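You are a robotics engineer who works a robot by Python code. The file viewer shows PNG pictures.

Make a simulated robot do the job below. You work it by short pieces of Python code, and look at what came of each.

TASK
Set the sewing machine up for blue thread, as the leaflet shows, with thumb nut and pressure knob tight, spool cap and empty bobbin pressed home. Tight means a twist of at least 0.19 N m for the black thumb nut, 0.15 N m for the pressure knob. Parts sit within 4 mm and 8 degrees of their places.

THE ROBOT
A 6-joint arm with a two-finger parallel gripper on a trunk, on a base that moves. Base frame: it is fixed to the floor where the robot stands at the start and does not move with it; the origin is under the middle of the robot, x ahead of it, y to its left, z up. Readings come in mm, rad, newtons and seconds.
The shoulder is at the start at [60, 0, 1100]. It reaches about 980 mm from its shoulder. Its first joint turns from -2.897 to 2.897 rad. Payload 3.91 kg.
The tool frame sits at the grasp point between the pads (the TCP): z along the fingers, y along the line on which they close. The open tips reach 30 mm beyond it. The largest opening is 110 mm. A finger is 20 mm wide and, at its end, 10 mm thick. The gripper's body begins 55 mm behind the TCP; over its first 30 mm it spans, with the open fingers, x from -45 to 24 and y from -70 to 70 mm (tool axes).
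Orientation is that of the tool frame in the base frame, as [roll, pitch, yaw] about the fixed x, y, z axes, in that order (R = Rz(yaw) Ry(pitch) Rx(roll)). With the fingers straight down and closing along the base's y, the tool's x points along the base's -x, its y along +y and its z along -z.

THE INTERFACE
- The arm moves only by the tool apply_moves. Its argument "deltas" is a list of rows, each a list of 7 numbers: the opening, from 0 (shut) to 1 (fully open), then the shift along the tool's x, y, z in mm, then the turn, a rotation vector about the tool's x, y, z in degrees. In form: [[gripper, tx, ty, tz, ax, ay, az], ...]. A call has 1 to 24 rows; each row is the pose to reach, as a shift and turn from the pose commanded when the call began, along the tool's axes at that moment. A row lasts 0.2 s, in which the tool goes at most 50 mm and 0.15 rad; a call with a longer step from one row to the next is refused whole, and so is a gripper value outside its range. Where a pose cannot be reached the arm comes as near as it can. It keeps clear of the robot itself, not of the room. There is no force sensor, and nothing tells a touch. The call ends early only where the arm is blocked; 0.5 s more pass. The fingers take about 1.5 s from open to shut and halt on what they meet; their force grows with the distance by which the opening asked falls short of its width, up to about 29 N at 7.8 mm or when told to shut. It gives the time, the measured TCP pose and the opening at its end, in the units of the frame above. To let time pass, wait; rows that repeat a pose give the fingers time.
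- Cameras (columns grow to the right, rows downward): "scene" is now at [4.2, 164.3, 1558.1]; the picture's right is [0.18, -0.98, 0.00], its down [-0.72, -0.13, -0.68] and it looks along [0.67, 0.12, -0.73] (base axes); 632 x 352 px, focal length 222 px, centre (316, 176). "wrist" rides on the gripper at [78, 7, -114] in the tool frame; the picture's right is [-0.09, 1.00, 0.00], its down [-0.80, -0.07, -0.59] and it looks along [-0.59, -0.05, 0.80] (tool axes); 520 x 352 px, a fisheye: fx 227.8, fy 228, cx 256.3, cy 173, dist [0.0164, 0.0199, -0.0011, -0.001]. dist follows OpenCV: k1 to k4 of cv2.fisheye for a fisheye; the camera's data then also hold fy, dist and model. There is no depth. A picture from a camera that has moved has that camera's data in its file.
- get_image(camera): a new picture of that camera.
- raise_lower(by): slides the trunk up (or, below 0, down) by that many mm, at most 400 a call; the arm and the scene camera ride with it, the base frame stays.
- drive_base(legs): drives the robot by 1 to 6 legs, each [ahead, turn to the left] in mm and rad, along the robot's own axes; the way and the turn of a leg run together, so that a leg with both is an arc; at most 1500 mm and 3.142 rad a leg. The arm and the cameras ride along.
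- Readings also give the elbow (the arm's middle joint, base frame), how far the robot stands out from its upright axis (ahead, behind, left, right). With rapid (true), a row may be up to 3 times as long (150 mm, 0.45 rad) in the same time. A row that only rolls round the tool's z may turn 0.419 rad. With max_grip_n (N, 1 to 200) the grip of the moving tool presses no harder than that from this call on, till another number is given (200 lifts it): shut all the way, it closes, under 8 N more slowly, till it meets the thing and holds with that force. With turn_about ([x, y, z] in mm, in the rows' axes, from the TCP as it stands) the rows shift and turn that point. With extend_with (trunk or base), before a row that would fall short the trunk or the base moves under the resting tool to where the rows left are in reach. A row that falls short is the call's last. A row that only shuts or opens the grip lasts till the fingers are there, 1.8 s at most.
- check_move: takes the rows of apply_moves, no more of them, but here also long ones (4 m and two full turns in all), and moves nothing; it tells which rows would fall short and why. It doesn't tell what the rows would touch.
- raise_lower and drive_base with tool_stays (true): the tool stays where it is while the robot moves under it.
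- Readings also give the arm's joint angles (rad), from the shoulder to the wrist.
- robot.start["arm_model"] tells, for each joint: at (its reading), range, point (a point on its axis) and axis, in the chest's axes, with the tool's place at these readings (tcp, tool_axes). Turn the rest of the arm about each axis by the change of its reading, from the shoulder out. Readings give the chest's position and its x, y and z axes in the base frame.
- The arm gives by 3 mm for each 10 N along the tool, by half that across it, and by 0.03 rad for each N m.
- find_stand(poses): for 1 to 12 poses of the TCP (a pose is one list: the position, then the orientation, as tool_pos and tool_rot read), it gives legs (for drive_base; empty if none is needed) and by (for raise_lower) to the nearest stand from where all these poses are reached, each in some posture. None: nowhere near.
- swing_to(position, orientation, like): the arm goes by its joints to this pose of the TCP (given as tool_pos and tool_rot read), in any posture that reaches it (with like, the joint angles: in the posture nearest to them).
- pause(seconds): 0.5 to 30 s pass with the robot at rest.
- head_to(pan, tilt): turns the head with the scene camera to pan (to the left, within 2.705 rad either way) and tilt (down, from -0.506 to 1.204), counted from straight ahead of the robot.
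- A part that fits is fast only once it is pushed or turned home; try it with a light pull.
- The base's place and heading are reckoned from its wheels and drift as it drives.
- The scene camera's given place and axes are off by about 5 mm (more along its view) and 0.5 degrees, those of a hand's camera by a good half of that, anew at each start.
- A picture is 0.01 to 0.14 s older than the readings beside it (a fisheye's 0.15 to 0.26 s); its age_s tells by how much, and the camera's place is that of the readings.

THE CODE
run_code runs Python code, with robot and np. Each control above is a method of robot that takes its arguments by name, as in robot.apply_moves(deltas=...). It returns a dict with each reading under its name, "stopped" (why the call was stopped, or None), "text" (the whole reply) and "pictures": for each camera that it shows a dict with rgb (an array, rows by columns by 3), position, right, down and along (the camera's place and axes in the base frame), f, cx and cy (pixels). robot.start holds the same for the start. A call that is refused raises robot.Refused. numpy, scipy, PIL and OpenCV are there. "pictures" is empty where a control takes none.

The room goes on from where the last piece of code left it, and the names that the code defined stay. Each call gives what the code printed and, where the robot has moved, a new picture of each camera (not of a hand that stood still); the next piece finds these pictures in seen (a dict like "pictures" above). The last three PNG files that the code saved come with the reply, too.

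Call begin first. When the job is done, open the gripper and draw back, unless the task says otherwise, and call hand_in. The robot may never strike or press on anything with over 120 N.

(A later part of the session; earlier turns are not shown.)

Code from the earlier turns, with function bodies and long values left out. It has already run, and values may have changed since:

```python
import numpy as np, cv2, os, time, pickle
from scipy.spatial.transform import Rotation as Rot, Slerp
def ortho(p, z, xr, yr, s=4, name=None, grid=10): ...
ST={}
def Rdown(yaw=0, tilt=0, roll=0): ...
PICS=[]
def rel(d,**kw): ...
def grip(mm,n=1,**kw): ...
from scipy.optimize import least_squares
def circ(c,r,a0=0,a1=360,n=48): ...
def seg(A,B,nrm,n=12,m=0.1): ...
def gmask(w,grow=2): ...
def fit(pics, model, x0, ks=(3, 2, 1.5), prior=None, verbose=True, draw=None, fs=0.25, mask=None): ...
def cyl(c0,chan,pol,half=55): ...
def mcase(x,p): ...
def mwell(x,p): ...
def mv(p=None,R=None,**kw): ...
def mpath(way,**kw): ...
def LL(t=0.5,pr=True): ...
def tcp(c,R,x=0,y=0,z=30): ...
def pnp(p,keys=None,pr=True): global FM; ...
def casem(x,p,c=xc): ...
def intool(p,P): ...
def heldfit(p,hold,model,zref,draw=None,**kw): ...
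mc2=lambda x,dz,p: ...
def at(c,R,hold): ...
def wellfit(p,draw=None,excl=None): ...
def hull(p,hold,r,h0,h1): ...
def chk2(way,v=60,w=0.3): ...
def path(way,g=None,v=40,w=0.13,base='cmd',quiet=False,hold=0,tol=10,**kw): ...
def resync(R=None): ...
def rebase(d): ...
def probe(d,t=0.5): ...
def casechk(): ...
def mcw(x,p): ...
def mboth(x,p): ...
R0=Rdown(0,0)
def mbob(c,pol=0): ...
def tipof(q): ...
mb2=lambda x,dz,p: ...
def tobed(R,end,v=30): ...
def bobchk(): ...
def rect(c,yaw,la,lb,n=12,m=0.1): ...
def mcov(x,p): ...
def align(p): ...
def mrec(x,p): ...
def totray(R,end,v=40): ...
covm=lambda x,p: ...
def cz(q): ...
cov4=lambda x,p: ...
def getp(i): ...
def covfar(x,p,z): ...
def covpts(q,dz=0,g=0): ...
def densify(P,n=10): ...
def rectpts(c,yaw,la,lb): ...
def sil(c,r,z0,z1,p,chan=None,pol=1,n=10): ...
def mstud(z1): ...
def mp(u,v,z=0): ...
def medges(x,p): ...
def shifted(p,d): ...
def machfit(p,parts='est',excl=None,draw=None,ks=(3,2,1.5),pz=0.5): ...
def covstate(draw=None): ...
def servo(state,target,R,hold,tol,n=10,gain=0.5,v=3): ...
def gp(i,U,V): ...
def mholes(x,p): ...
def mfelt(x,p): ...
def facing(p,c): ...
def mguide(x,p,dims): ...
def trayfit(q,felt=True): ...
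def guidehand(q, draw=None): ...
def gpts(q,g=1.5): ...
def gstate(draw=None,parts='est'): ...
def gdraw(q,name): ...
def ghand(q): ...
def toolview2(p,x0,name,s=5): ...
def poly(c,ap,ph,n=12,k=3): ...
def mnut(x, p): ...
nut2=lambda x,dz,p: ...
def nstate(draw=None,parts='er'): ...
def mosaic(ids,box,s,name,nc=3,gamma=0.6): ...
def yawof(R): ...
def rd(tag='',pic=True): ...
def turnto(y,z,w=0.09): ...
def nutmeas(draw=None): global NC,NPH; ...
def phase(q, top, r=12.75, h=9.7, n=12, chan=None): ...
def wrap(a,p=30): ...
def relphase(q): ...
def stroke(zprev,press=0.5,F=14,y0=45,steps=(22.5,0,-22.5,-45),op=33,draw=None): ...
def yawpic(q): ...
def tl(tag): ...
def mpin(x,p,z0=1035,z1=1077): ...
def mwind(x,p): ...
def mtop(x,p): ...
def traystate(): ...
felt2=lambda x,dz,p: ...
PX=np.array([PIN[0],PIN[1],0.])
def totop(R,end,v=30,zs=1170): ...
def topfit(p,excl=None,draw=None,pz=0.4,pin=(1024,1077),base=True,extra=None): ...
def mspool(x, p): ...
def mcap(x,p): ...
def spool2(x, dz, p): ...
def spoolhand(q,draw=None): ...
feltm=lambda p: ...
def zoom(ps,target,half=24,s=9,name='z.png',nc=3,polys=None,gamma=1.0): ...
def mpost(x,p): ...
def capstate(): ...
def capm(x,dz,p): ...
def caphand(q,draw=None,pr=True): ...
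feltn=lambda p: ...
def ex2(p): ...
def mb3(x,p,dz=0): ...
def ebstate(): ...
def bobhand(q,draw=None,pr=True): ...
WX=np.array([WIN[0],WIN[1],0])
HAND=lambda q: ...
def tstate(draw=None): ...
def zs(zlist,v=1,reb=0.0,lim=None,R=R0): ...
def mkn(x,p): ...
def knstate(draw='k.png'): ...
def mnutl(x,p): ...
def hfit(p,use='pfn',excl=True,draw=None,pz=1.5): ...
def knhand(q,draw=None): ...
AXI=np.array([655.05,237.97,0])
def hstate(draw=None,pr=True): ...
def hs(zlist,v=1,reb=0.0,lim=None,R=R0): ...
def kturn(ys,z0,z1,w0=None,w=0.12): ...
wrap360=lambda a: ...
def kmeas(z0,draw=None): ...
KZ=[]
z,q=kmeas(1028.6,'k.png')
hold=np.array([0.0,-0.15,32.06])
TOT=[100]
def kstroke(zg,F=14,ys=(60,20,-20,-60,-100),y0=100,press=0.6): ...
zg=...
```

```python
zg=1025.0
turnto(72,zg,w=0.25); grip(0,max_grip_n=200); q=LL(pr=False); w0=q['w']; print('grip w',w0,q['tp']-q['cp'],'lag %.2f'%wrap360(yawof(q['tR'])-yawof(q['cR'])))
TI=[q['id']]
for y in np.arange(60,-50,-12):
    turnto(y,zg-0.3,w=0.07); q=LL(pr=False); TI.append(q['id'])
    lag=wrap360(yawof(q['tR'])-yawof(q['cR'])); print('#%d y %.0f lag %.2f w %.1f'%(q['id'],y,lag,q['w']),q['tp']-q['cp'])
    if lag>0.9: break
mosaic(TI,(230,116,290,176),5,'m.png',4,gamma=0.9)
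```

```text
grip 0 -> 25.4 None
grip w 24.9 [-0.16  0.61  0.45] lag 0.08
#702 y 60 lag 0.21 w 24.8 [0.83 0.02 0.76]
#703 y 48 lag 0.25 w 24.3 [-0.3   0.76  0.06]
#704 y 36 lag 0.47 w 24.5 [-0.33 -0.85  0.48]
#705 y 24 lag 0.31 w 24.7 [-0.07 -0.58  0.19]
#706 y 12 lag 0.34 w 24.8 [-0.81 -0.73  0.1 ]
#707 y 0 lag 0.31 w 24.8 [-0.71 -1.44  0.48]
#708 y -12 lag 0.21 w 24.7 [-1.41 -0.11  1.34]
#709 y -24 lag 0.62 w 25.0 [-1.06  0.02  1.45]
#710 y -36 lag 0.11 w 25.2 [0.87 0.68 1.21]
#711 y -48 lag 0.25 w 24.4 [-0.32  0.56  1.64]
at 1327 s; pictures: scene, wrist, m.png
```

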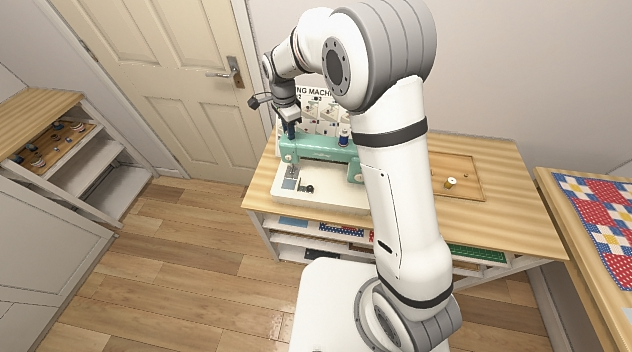

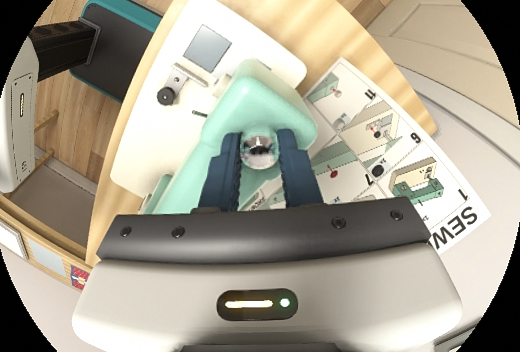

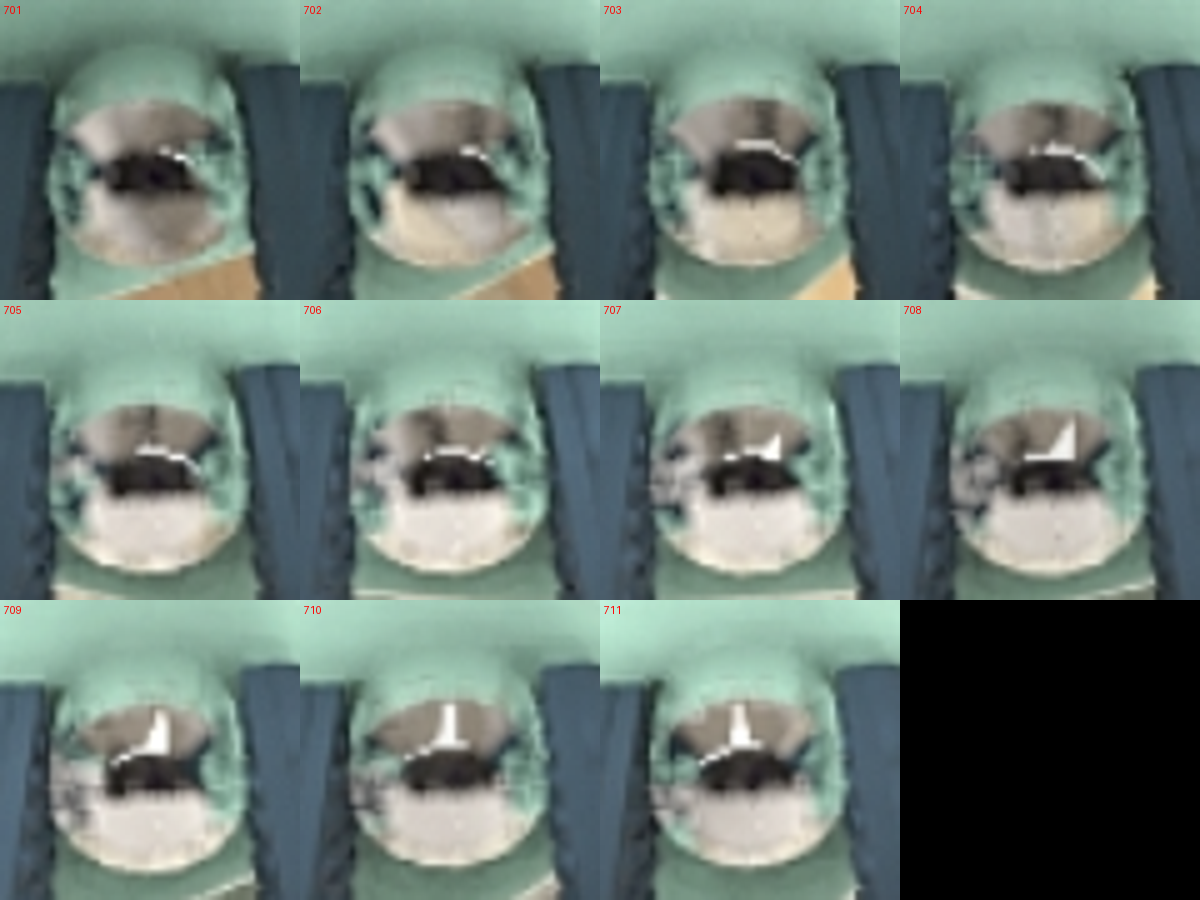

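```python
def lagq(q): return wrap360(yawof(q['tR'])-yawof(q['cR']))
def imgrot(a,b):
    # rotation of the camera between two pictures, from far background features
    A=cv2.cvtColor(a['rgb'],cv2.COLOR_RGB2GRAY); B=cv2.cvtColor(b['rgb'],cv2.COLOR_RGB2GRAY)
    M=np.zeros(A.shape,np.uint8); cv2.circle(M,(256,173),235,255,-1); M[195:]=0; M[105:,190:330]=0
    P=cv2.goodFeaturesToTrack(A,250,0.01,6,mask=M); Q,st,_=cv2.calcOpticalFlowPyrLK(A,B,P,None,winSize=(15,15),maxLevel=2)
    P=P[st[:,0]==1]; Q=Q[st[:,0]==1]; K=np.array([[227.8,0,256.3],[0,228,173],[0,0,1]]); D=np.array([0.0164,0.0199,-0.0011,-0.001])
    def rays(U):
        n=cv2.fisheye.undistortPoints(U.astype(np.float64),K,D)[:,0]; r=np.c_[n,np.ones(len(n))]; r/=np.linalg.norm(r,axis=1)[:,None]
        return r@np.array([a['right'],a['down'],a['along']])
    ra,rb=rays(P),rays(Q); C=a['position']
    dist=[]
    for r in ra:
        t=900
        for z,(a0,a1,b0,b1) in ((1021,(617,695,-60,272)),(857,(530,730,-70,285)),(800,(500,1000,-900,350))):
            if r[2]<-0.05:
                tt=(z-C[2])/r[2]; X=C+tt*r
                if a0<X[0]<a1 and b0<X[1]<b1: t=tt; break
        dist.append(t)
    X=ra*np.array(dist)[:,None]
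    def res(d):
        Y=(X-d[:3])@Rot.from_rotvec(d[3:],degrees=True).as_matrix(); return np.r_[((Y/np.linalg.norm(Y,axis=1)[:,None]-rb)*228/0.1).ravel(),d[:3]/3]
    return least_squares(res,np.zeros(6),loss='cauchy').x
qa=LL(pr=False); grip(34); qb=LL(pr=False); print('lag %.2f -> %.2f'%(lagq(qa),lagq(qb)),'image',imgrot(qa,qb))
turnto(0,zg,w=0.2); z,q=kmeas(1025.3); KZ.append(z); rebase(0.4*(q['tp']-q['cp']))
for y0 in (40,10,-20):
    turnto(y0,zg,w=0.2); q0=LL(pr=False); grip(0,max_grip_n=200); q=LL(pr=False); s='free %.2f grip w %.1f lag %.2f |'%(lagq(q0),q['w'],lagq(q))
    for y in y0-np.array([4,8,12,16,20]):
        turnto(y,zg-0.2,w=0.04); q=LL(pr=False); s+=' %.2f/%.1f'%(lagq(q),q['w'])
    grip(34); qb=LL(pr=False); print(s,'| released %.2f'%lagq(qb),'image',imgrot(q,qb))
```

```text
grip 34 -> 33.6 None
lag 0.15 -> 0.19 image [-0.99 -0.21  0.95  0.02  0.   -0.  ]
#714 knob bottom 1025.74 db 0.02 hand [  -1.21    0.28 1025.87] t-c [-1.2   0.17  0.87]
grip 0 -> 24.5 None
grip 34 -> 33.9 None
free -0.17 grip w 24.5 lag -0.17 | 0.47/24.5 0.32/24.5 0.53/24.6 0.43/24.7 0.32/24.8 | released -0.17 image [-0.19  0.65  0.59 -0.   -0.03 -0.49]
grip 0 -> 25.3 None
grip 34 -> 33.4 None
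free 0.08 grip w 25.0 lag 0.09 | 0.11/24.9 0.13/24.8 0.14/24.7 0.48/24.6 0.57/24.3 | released 0.09 image [ 1.56 -1.58  0.46  0.4   0.19 -0.55]
grip 0 -> 24.8 None
grip 34 -> 34.1 None
free 0.13 grip w 24.7 lag 0.16 | 0.43/24.9 0.42/24.9 0.56/24.8 0.37/24.8 0.07/24.8 | released 0.09 image [ 1.1  -0.98 -1.52 -0.03  0.1  -0.07]
at 1361 s; pictures: scene, wrist
```

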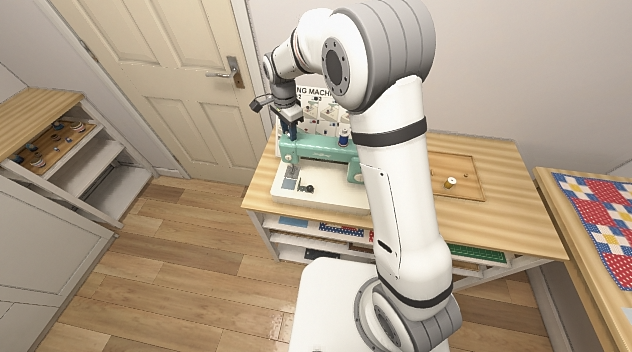

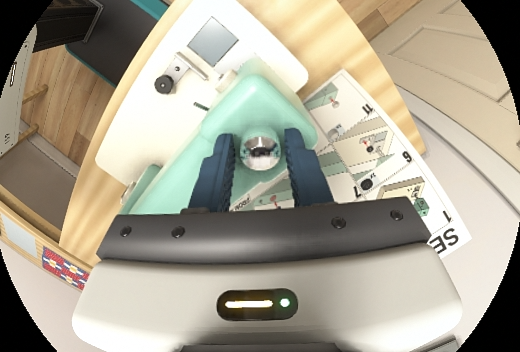

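```python
grip(44); turnto(0,1026,w=0.2); rel([0,0,60],v=10)
Rt=Rdown(0,40)
FV=[]
mv([655,238,1135],R0,v=20)
for b in (238,58,-22):
    P=[665,b,1135] if b==58 else [665,b,1135]
    try:
        mv(P,Rt,v=20); FV.append(LL()['id'])
    except Exception as e: print(e); break
for i,(n,T) in zip(FV,(('a.png',AXI+[0,0,1032]),('b.png',PX+[0,0,1050]),('c.png',WX+[0,0,1030]))):
    zoom([i],T,half=45,s=8,nc=1,name=n,gamma=0.8)
```

```text
grip 44 -> 43.9 None
t 1364.6 p [ 653.3   239.06 1116.  ] yaw,tilt,roll [-0.22 -0.23  0.09] w 43.9 q [-0.628, 0.457, 0.0, 1.545, 0.003, 1.141, 0.663] stopped None
#739 cmd [ 665.  238. 1135.] tip [ 684.45  237.58 1112.43] meas-cmd [ 0.25 -0.33  0.48] [-0.21  0.21 -0.04] w 43.9 q [-0.89, 0.649, 1.463]
#740 cmd [ 665.   58. 1135.] tip [ 684.72   58.17 1112.64] meas-cmd [0.51 0.23 0.68] [-0.14  0.18 -0.02] w 43.9 q [-0.897, 0.387, 1.232]
#741 cmd [ 665.  -22. 1135.] tip [ 684.48  -24.72 1114.22] meas-cmd [ 0.26 -2.63  2.26] [-0.17  0.17 -0.05] w 43.9 q [-0.695, 0.258, 0.873]
at 1372 s; pictures: scene, wrist, a.png, b.png, c.png
```

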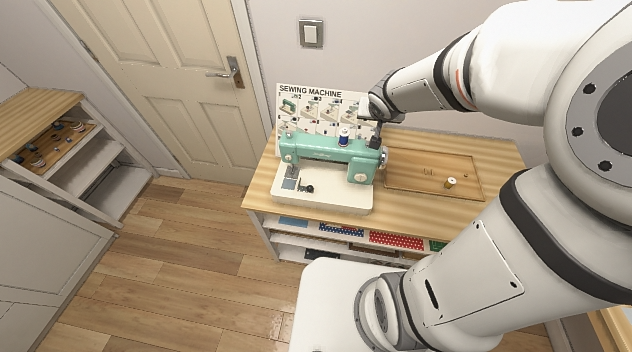

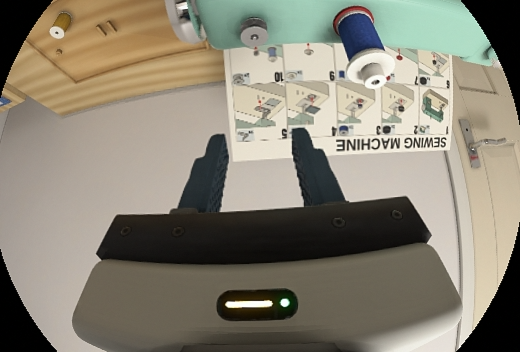

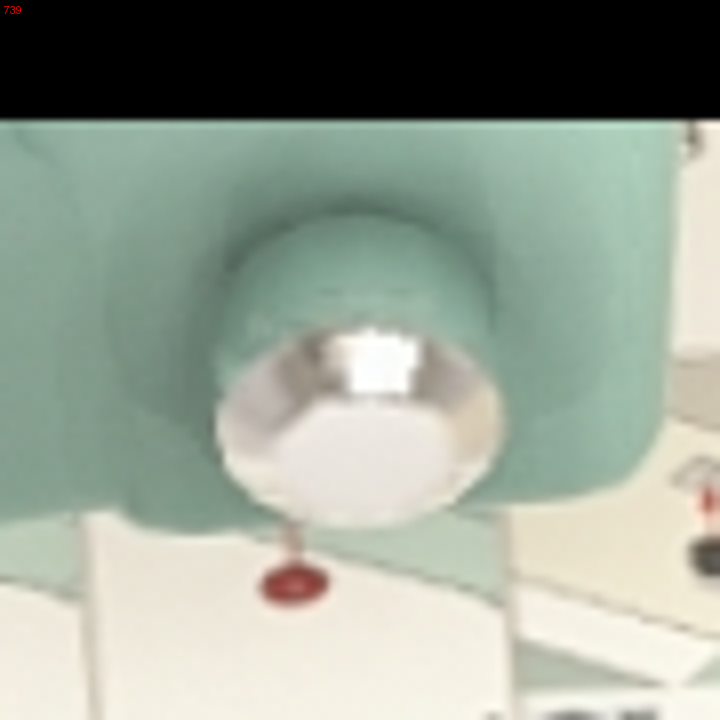

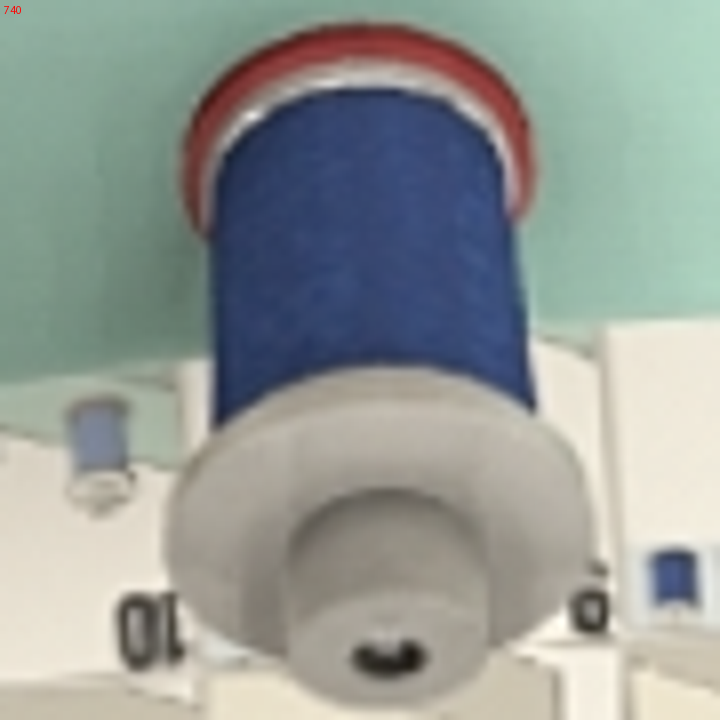

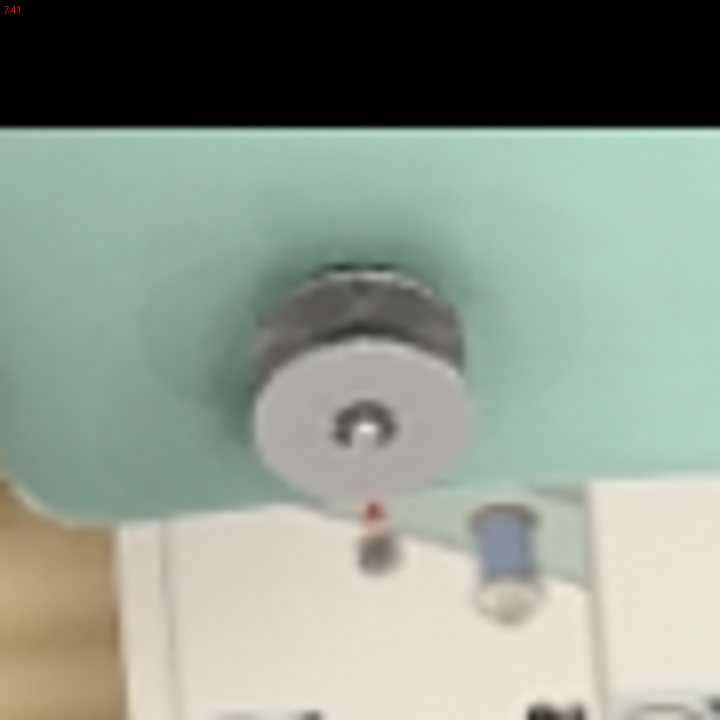

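```python
def gapshift(i,ref=543):
    out=[]
    for (x0,x1) in ((205,236),(282,315)):
        A=cv2.cvtColor(PICS[ref]['rgb'],cv2.COLOR_RGB2GRAY).astype(np.float32); B=cv2.cvtColor(PICS[i]['rgb'],cv2.COLOR_RGB2GRAY).astype(np.float32)
        # outer edges of the fingers, row by row
        es=[]
        for I in (A,B):
            e=[]
            for r in range(170,196):
                row=np.log(I[r,x0:x1]+5); g=np.abs(np.gradient(row)); k=np.argmax(g); k=min(max(k,2),len(g)-3); wv=g[k-2:k+3]; e.append(k+(wv*np.arange(-2,3)).sum()/wv.sum())
            es.append(np.array(e))
        out.append(np.median(es[1]-es[0]))
    return out
for i in (467,488,489,490,543,544,545,546,547,556,563,569,570,571,572):
    l,r=gapshift(i); print(i,'w %.1f'%PICS[i]['w'],'left %.2f right %.2f gap change %.2f px'%(l,r,r-l))
mosaic([543,545,546,569,571,572],(236,124,284,172),9,'m.png',3,gamma=0.7)
```

```text
467 w 15.0 left 0.29 right -0.28 gap change -0.57 px
488 w 15.3 left -0.18 right 0.27 gap change 0.45 px
489 w 15.3 left -0.14 right 0.28 gap change 0.42 px
490 w 15.3 left -0.18 right 0.25 gap change 0.44 px
543 w 15.1 left 0.00 right 0.00 gap change 0.00 px
544 w 15.1 left 0.03 right -0.01 gap change -0.04 px
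545 w 15.1 left 0.03 right -0.00 gap change -0.03 px
546 w 15.1 left 0.03 right -0.01 gap change -0.04 px
547 w 14.0 left 0.92 right -1.06 gap change -1.98 px
556 w 14.0 left 0.97 right -1.11 gap change -2.07 px
563 w 13.9 left 1.12 right -1.18 gap change -2.29 px
569 w 15.0 left 0.03 right -0.05 gap change -0.08 px
570 w 15.1 left 0.06 right -0.03 gap change -0.08 px
571 w 15.0 left 0.06 right -0.09 gap change -0.14 px
572 w 15.5 left -0.16 right 0.28 gap change 0.44 px
at 1372 s; pictures: m.png
```

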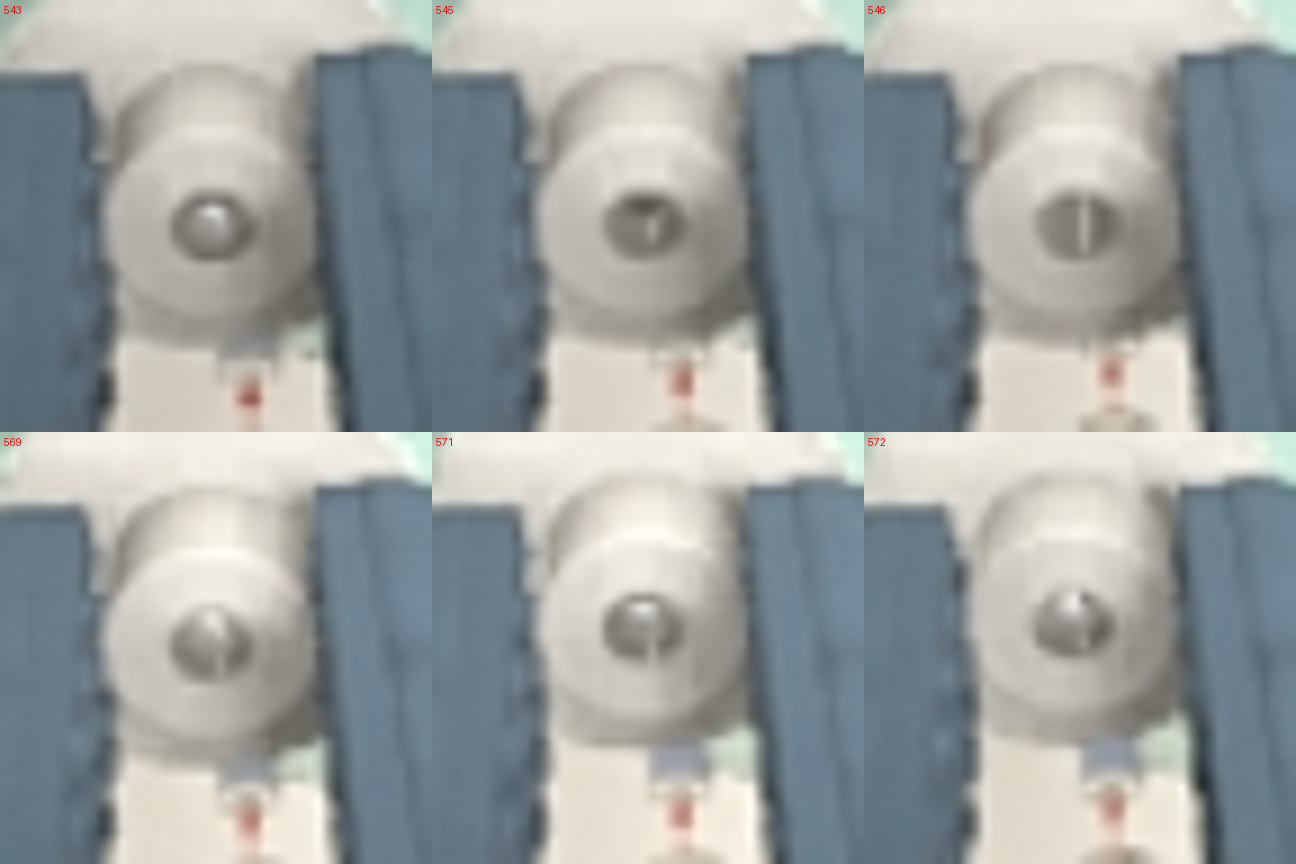

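```python
mv([660,-22,1190],R0,v=20); grip(110)
mv([600,150,1190],R0,v=25); q=LL()
ortho(q,860,(520,640),(110,290),s=5,name='o.png',grid=20)
mv([560,60,1290],R0,v=25); q=LL()
import os,glob; print(sorted(glob.glob('*.png'))); print(os.getcwd())
```

```text
grip 110 -> 109.9 None
#742 cmd [ 600.  150. 1190.] tip [ 602.99  150.09 1161.02] meas-cmd [3.07 0.06 1.02] [0.05 0.15 0.02] w 109.9 q [0.003, 1.225, 0.576]
#743 cmd [ 560.   60. 1290.] tip [ 557.82   59.63 1260.15] meas-cmd [-2.08 -0.37  0.15] [0.01 0.2  0.05] w 109.9 q [0.002, 1.456, 0.445]
['a.png', 'b.png', 'c.png', 'cap.png', 'eb.png', 'k.png', 'm.png', 'n.png', 'o.png', 't.png', 'z.png', 'z2.png']
/workdir/runs/start0
at 1379 s; pictures: scene, wrist, o.png
```

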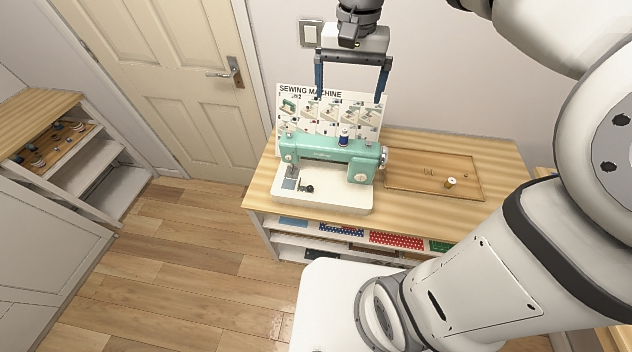

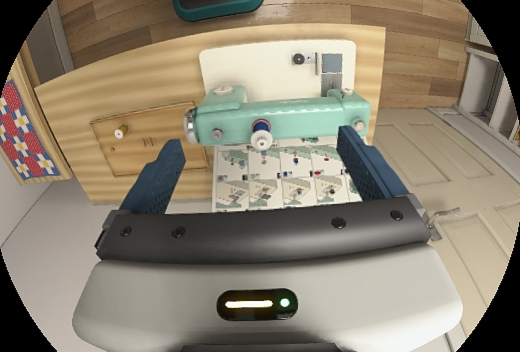

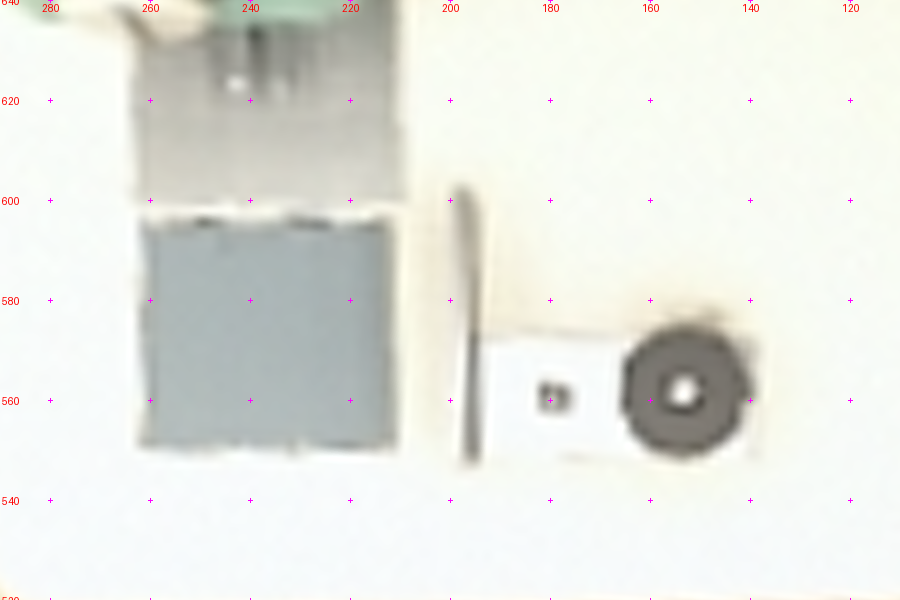

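Request:
hand_in()

```text
Handed in.
```

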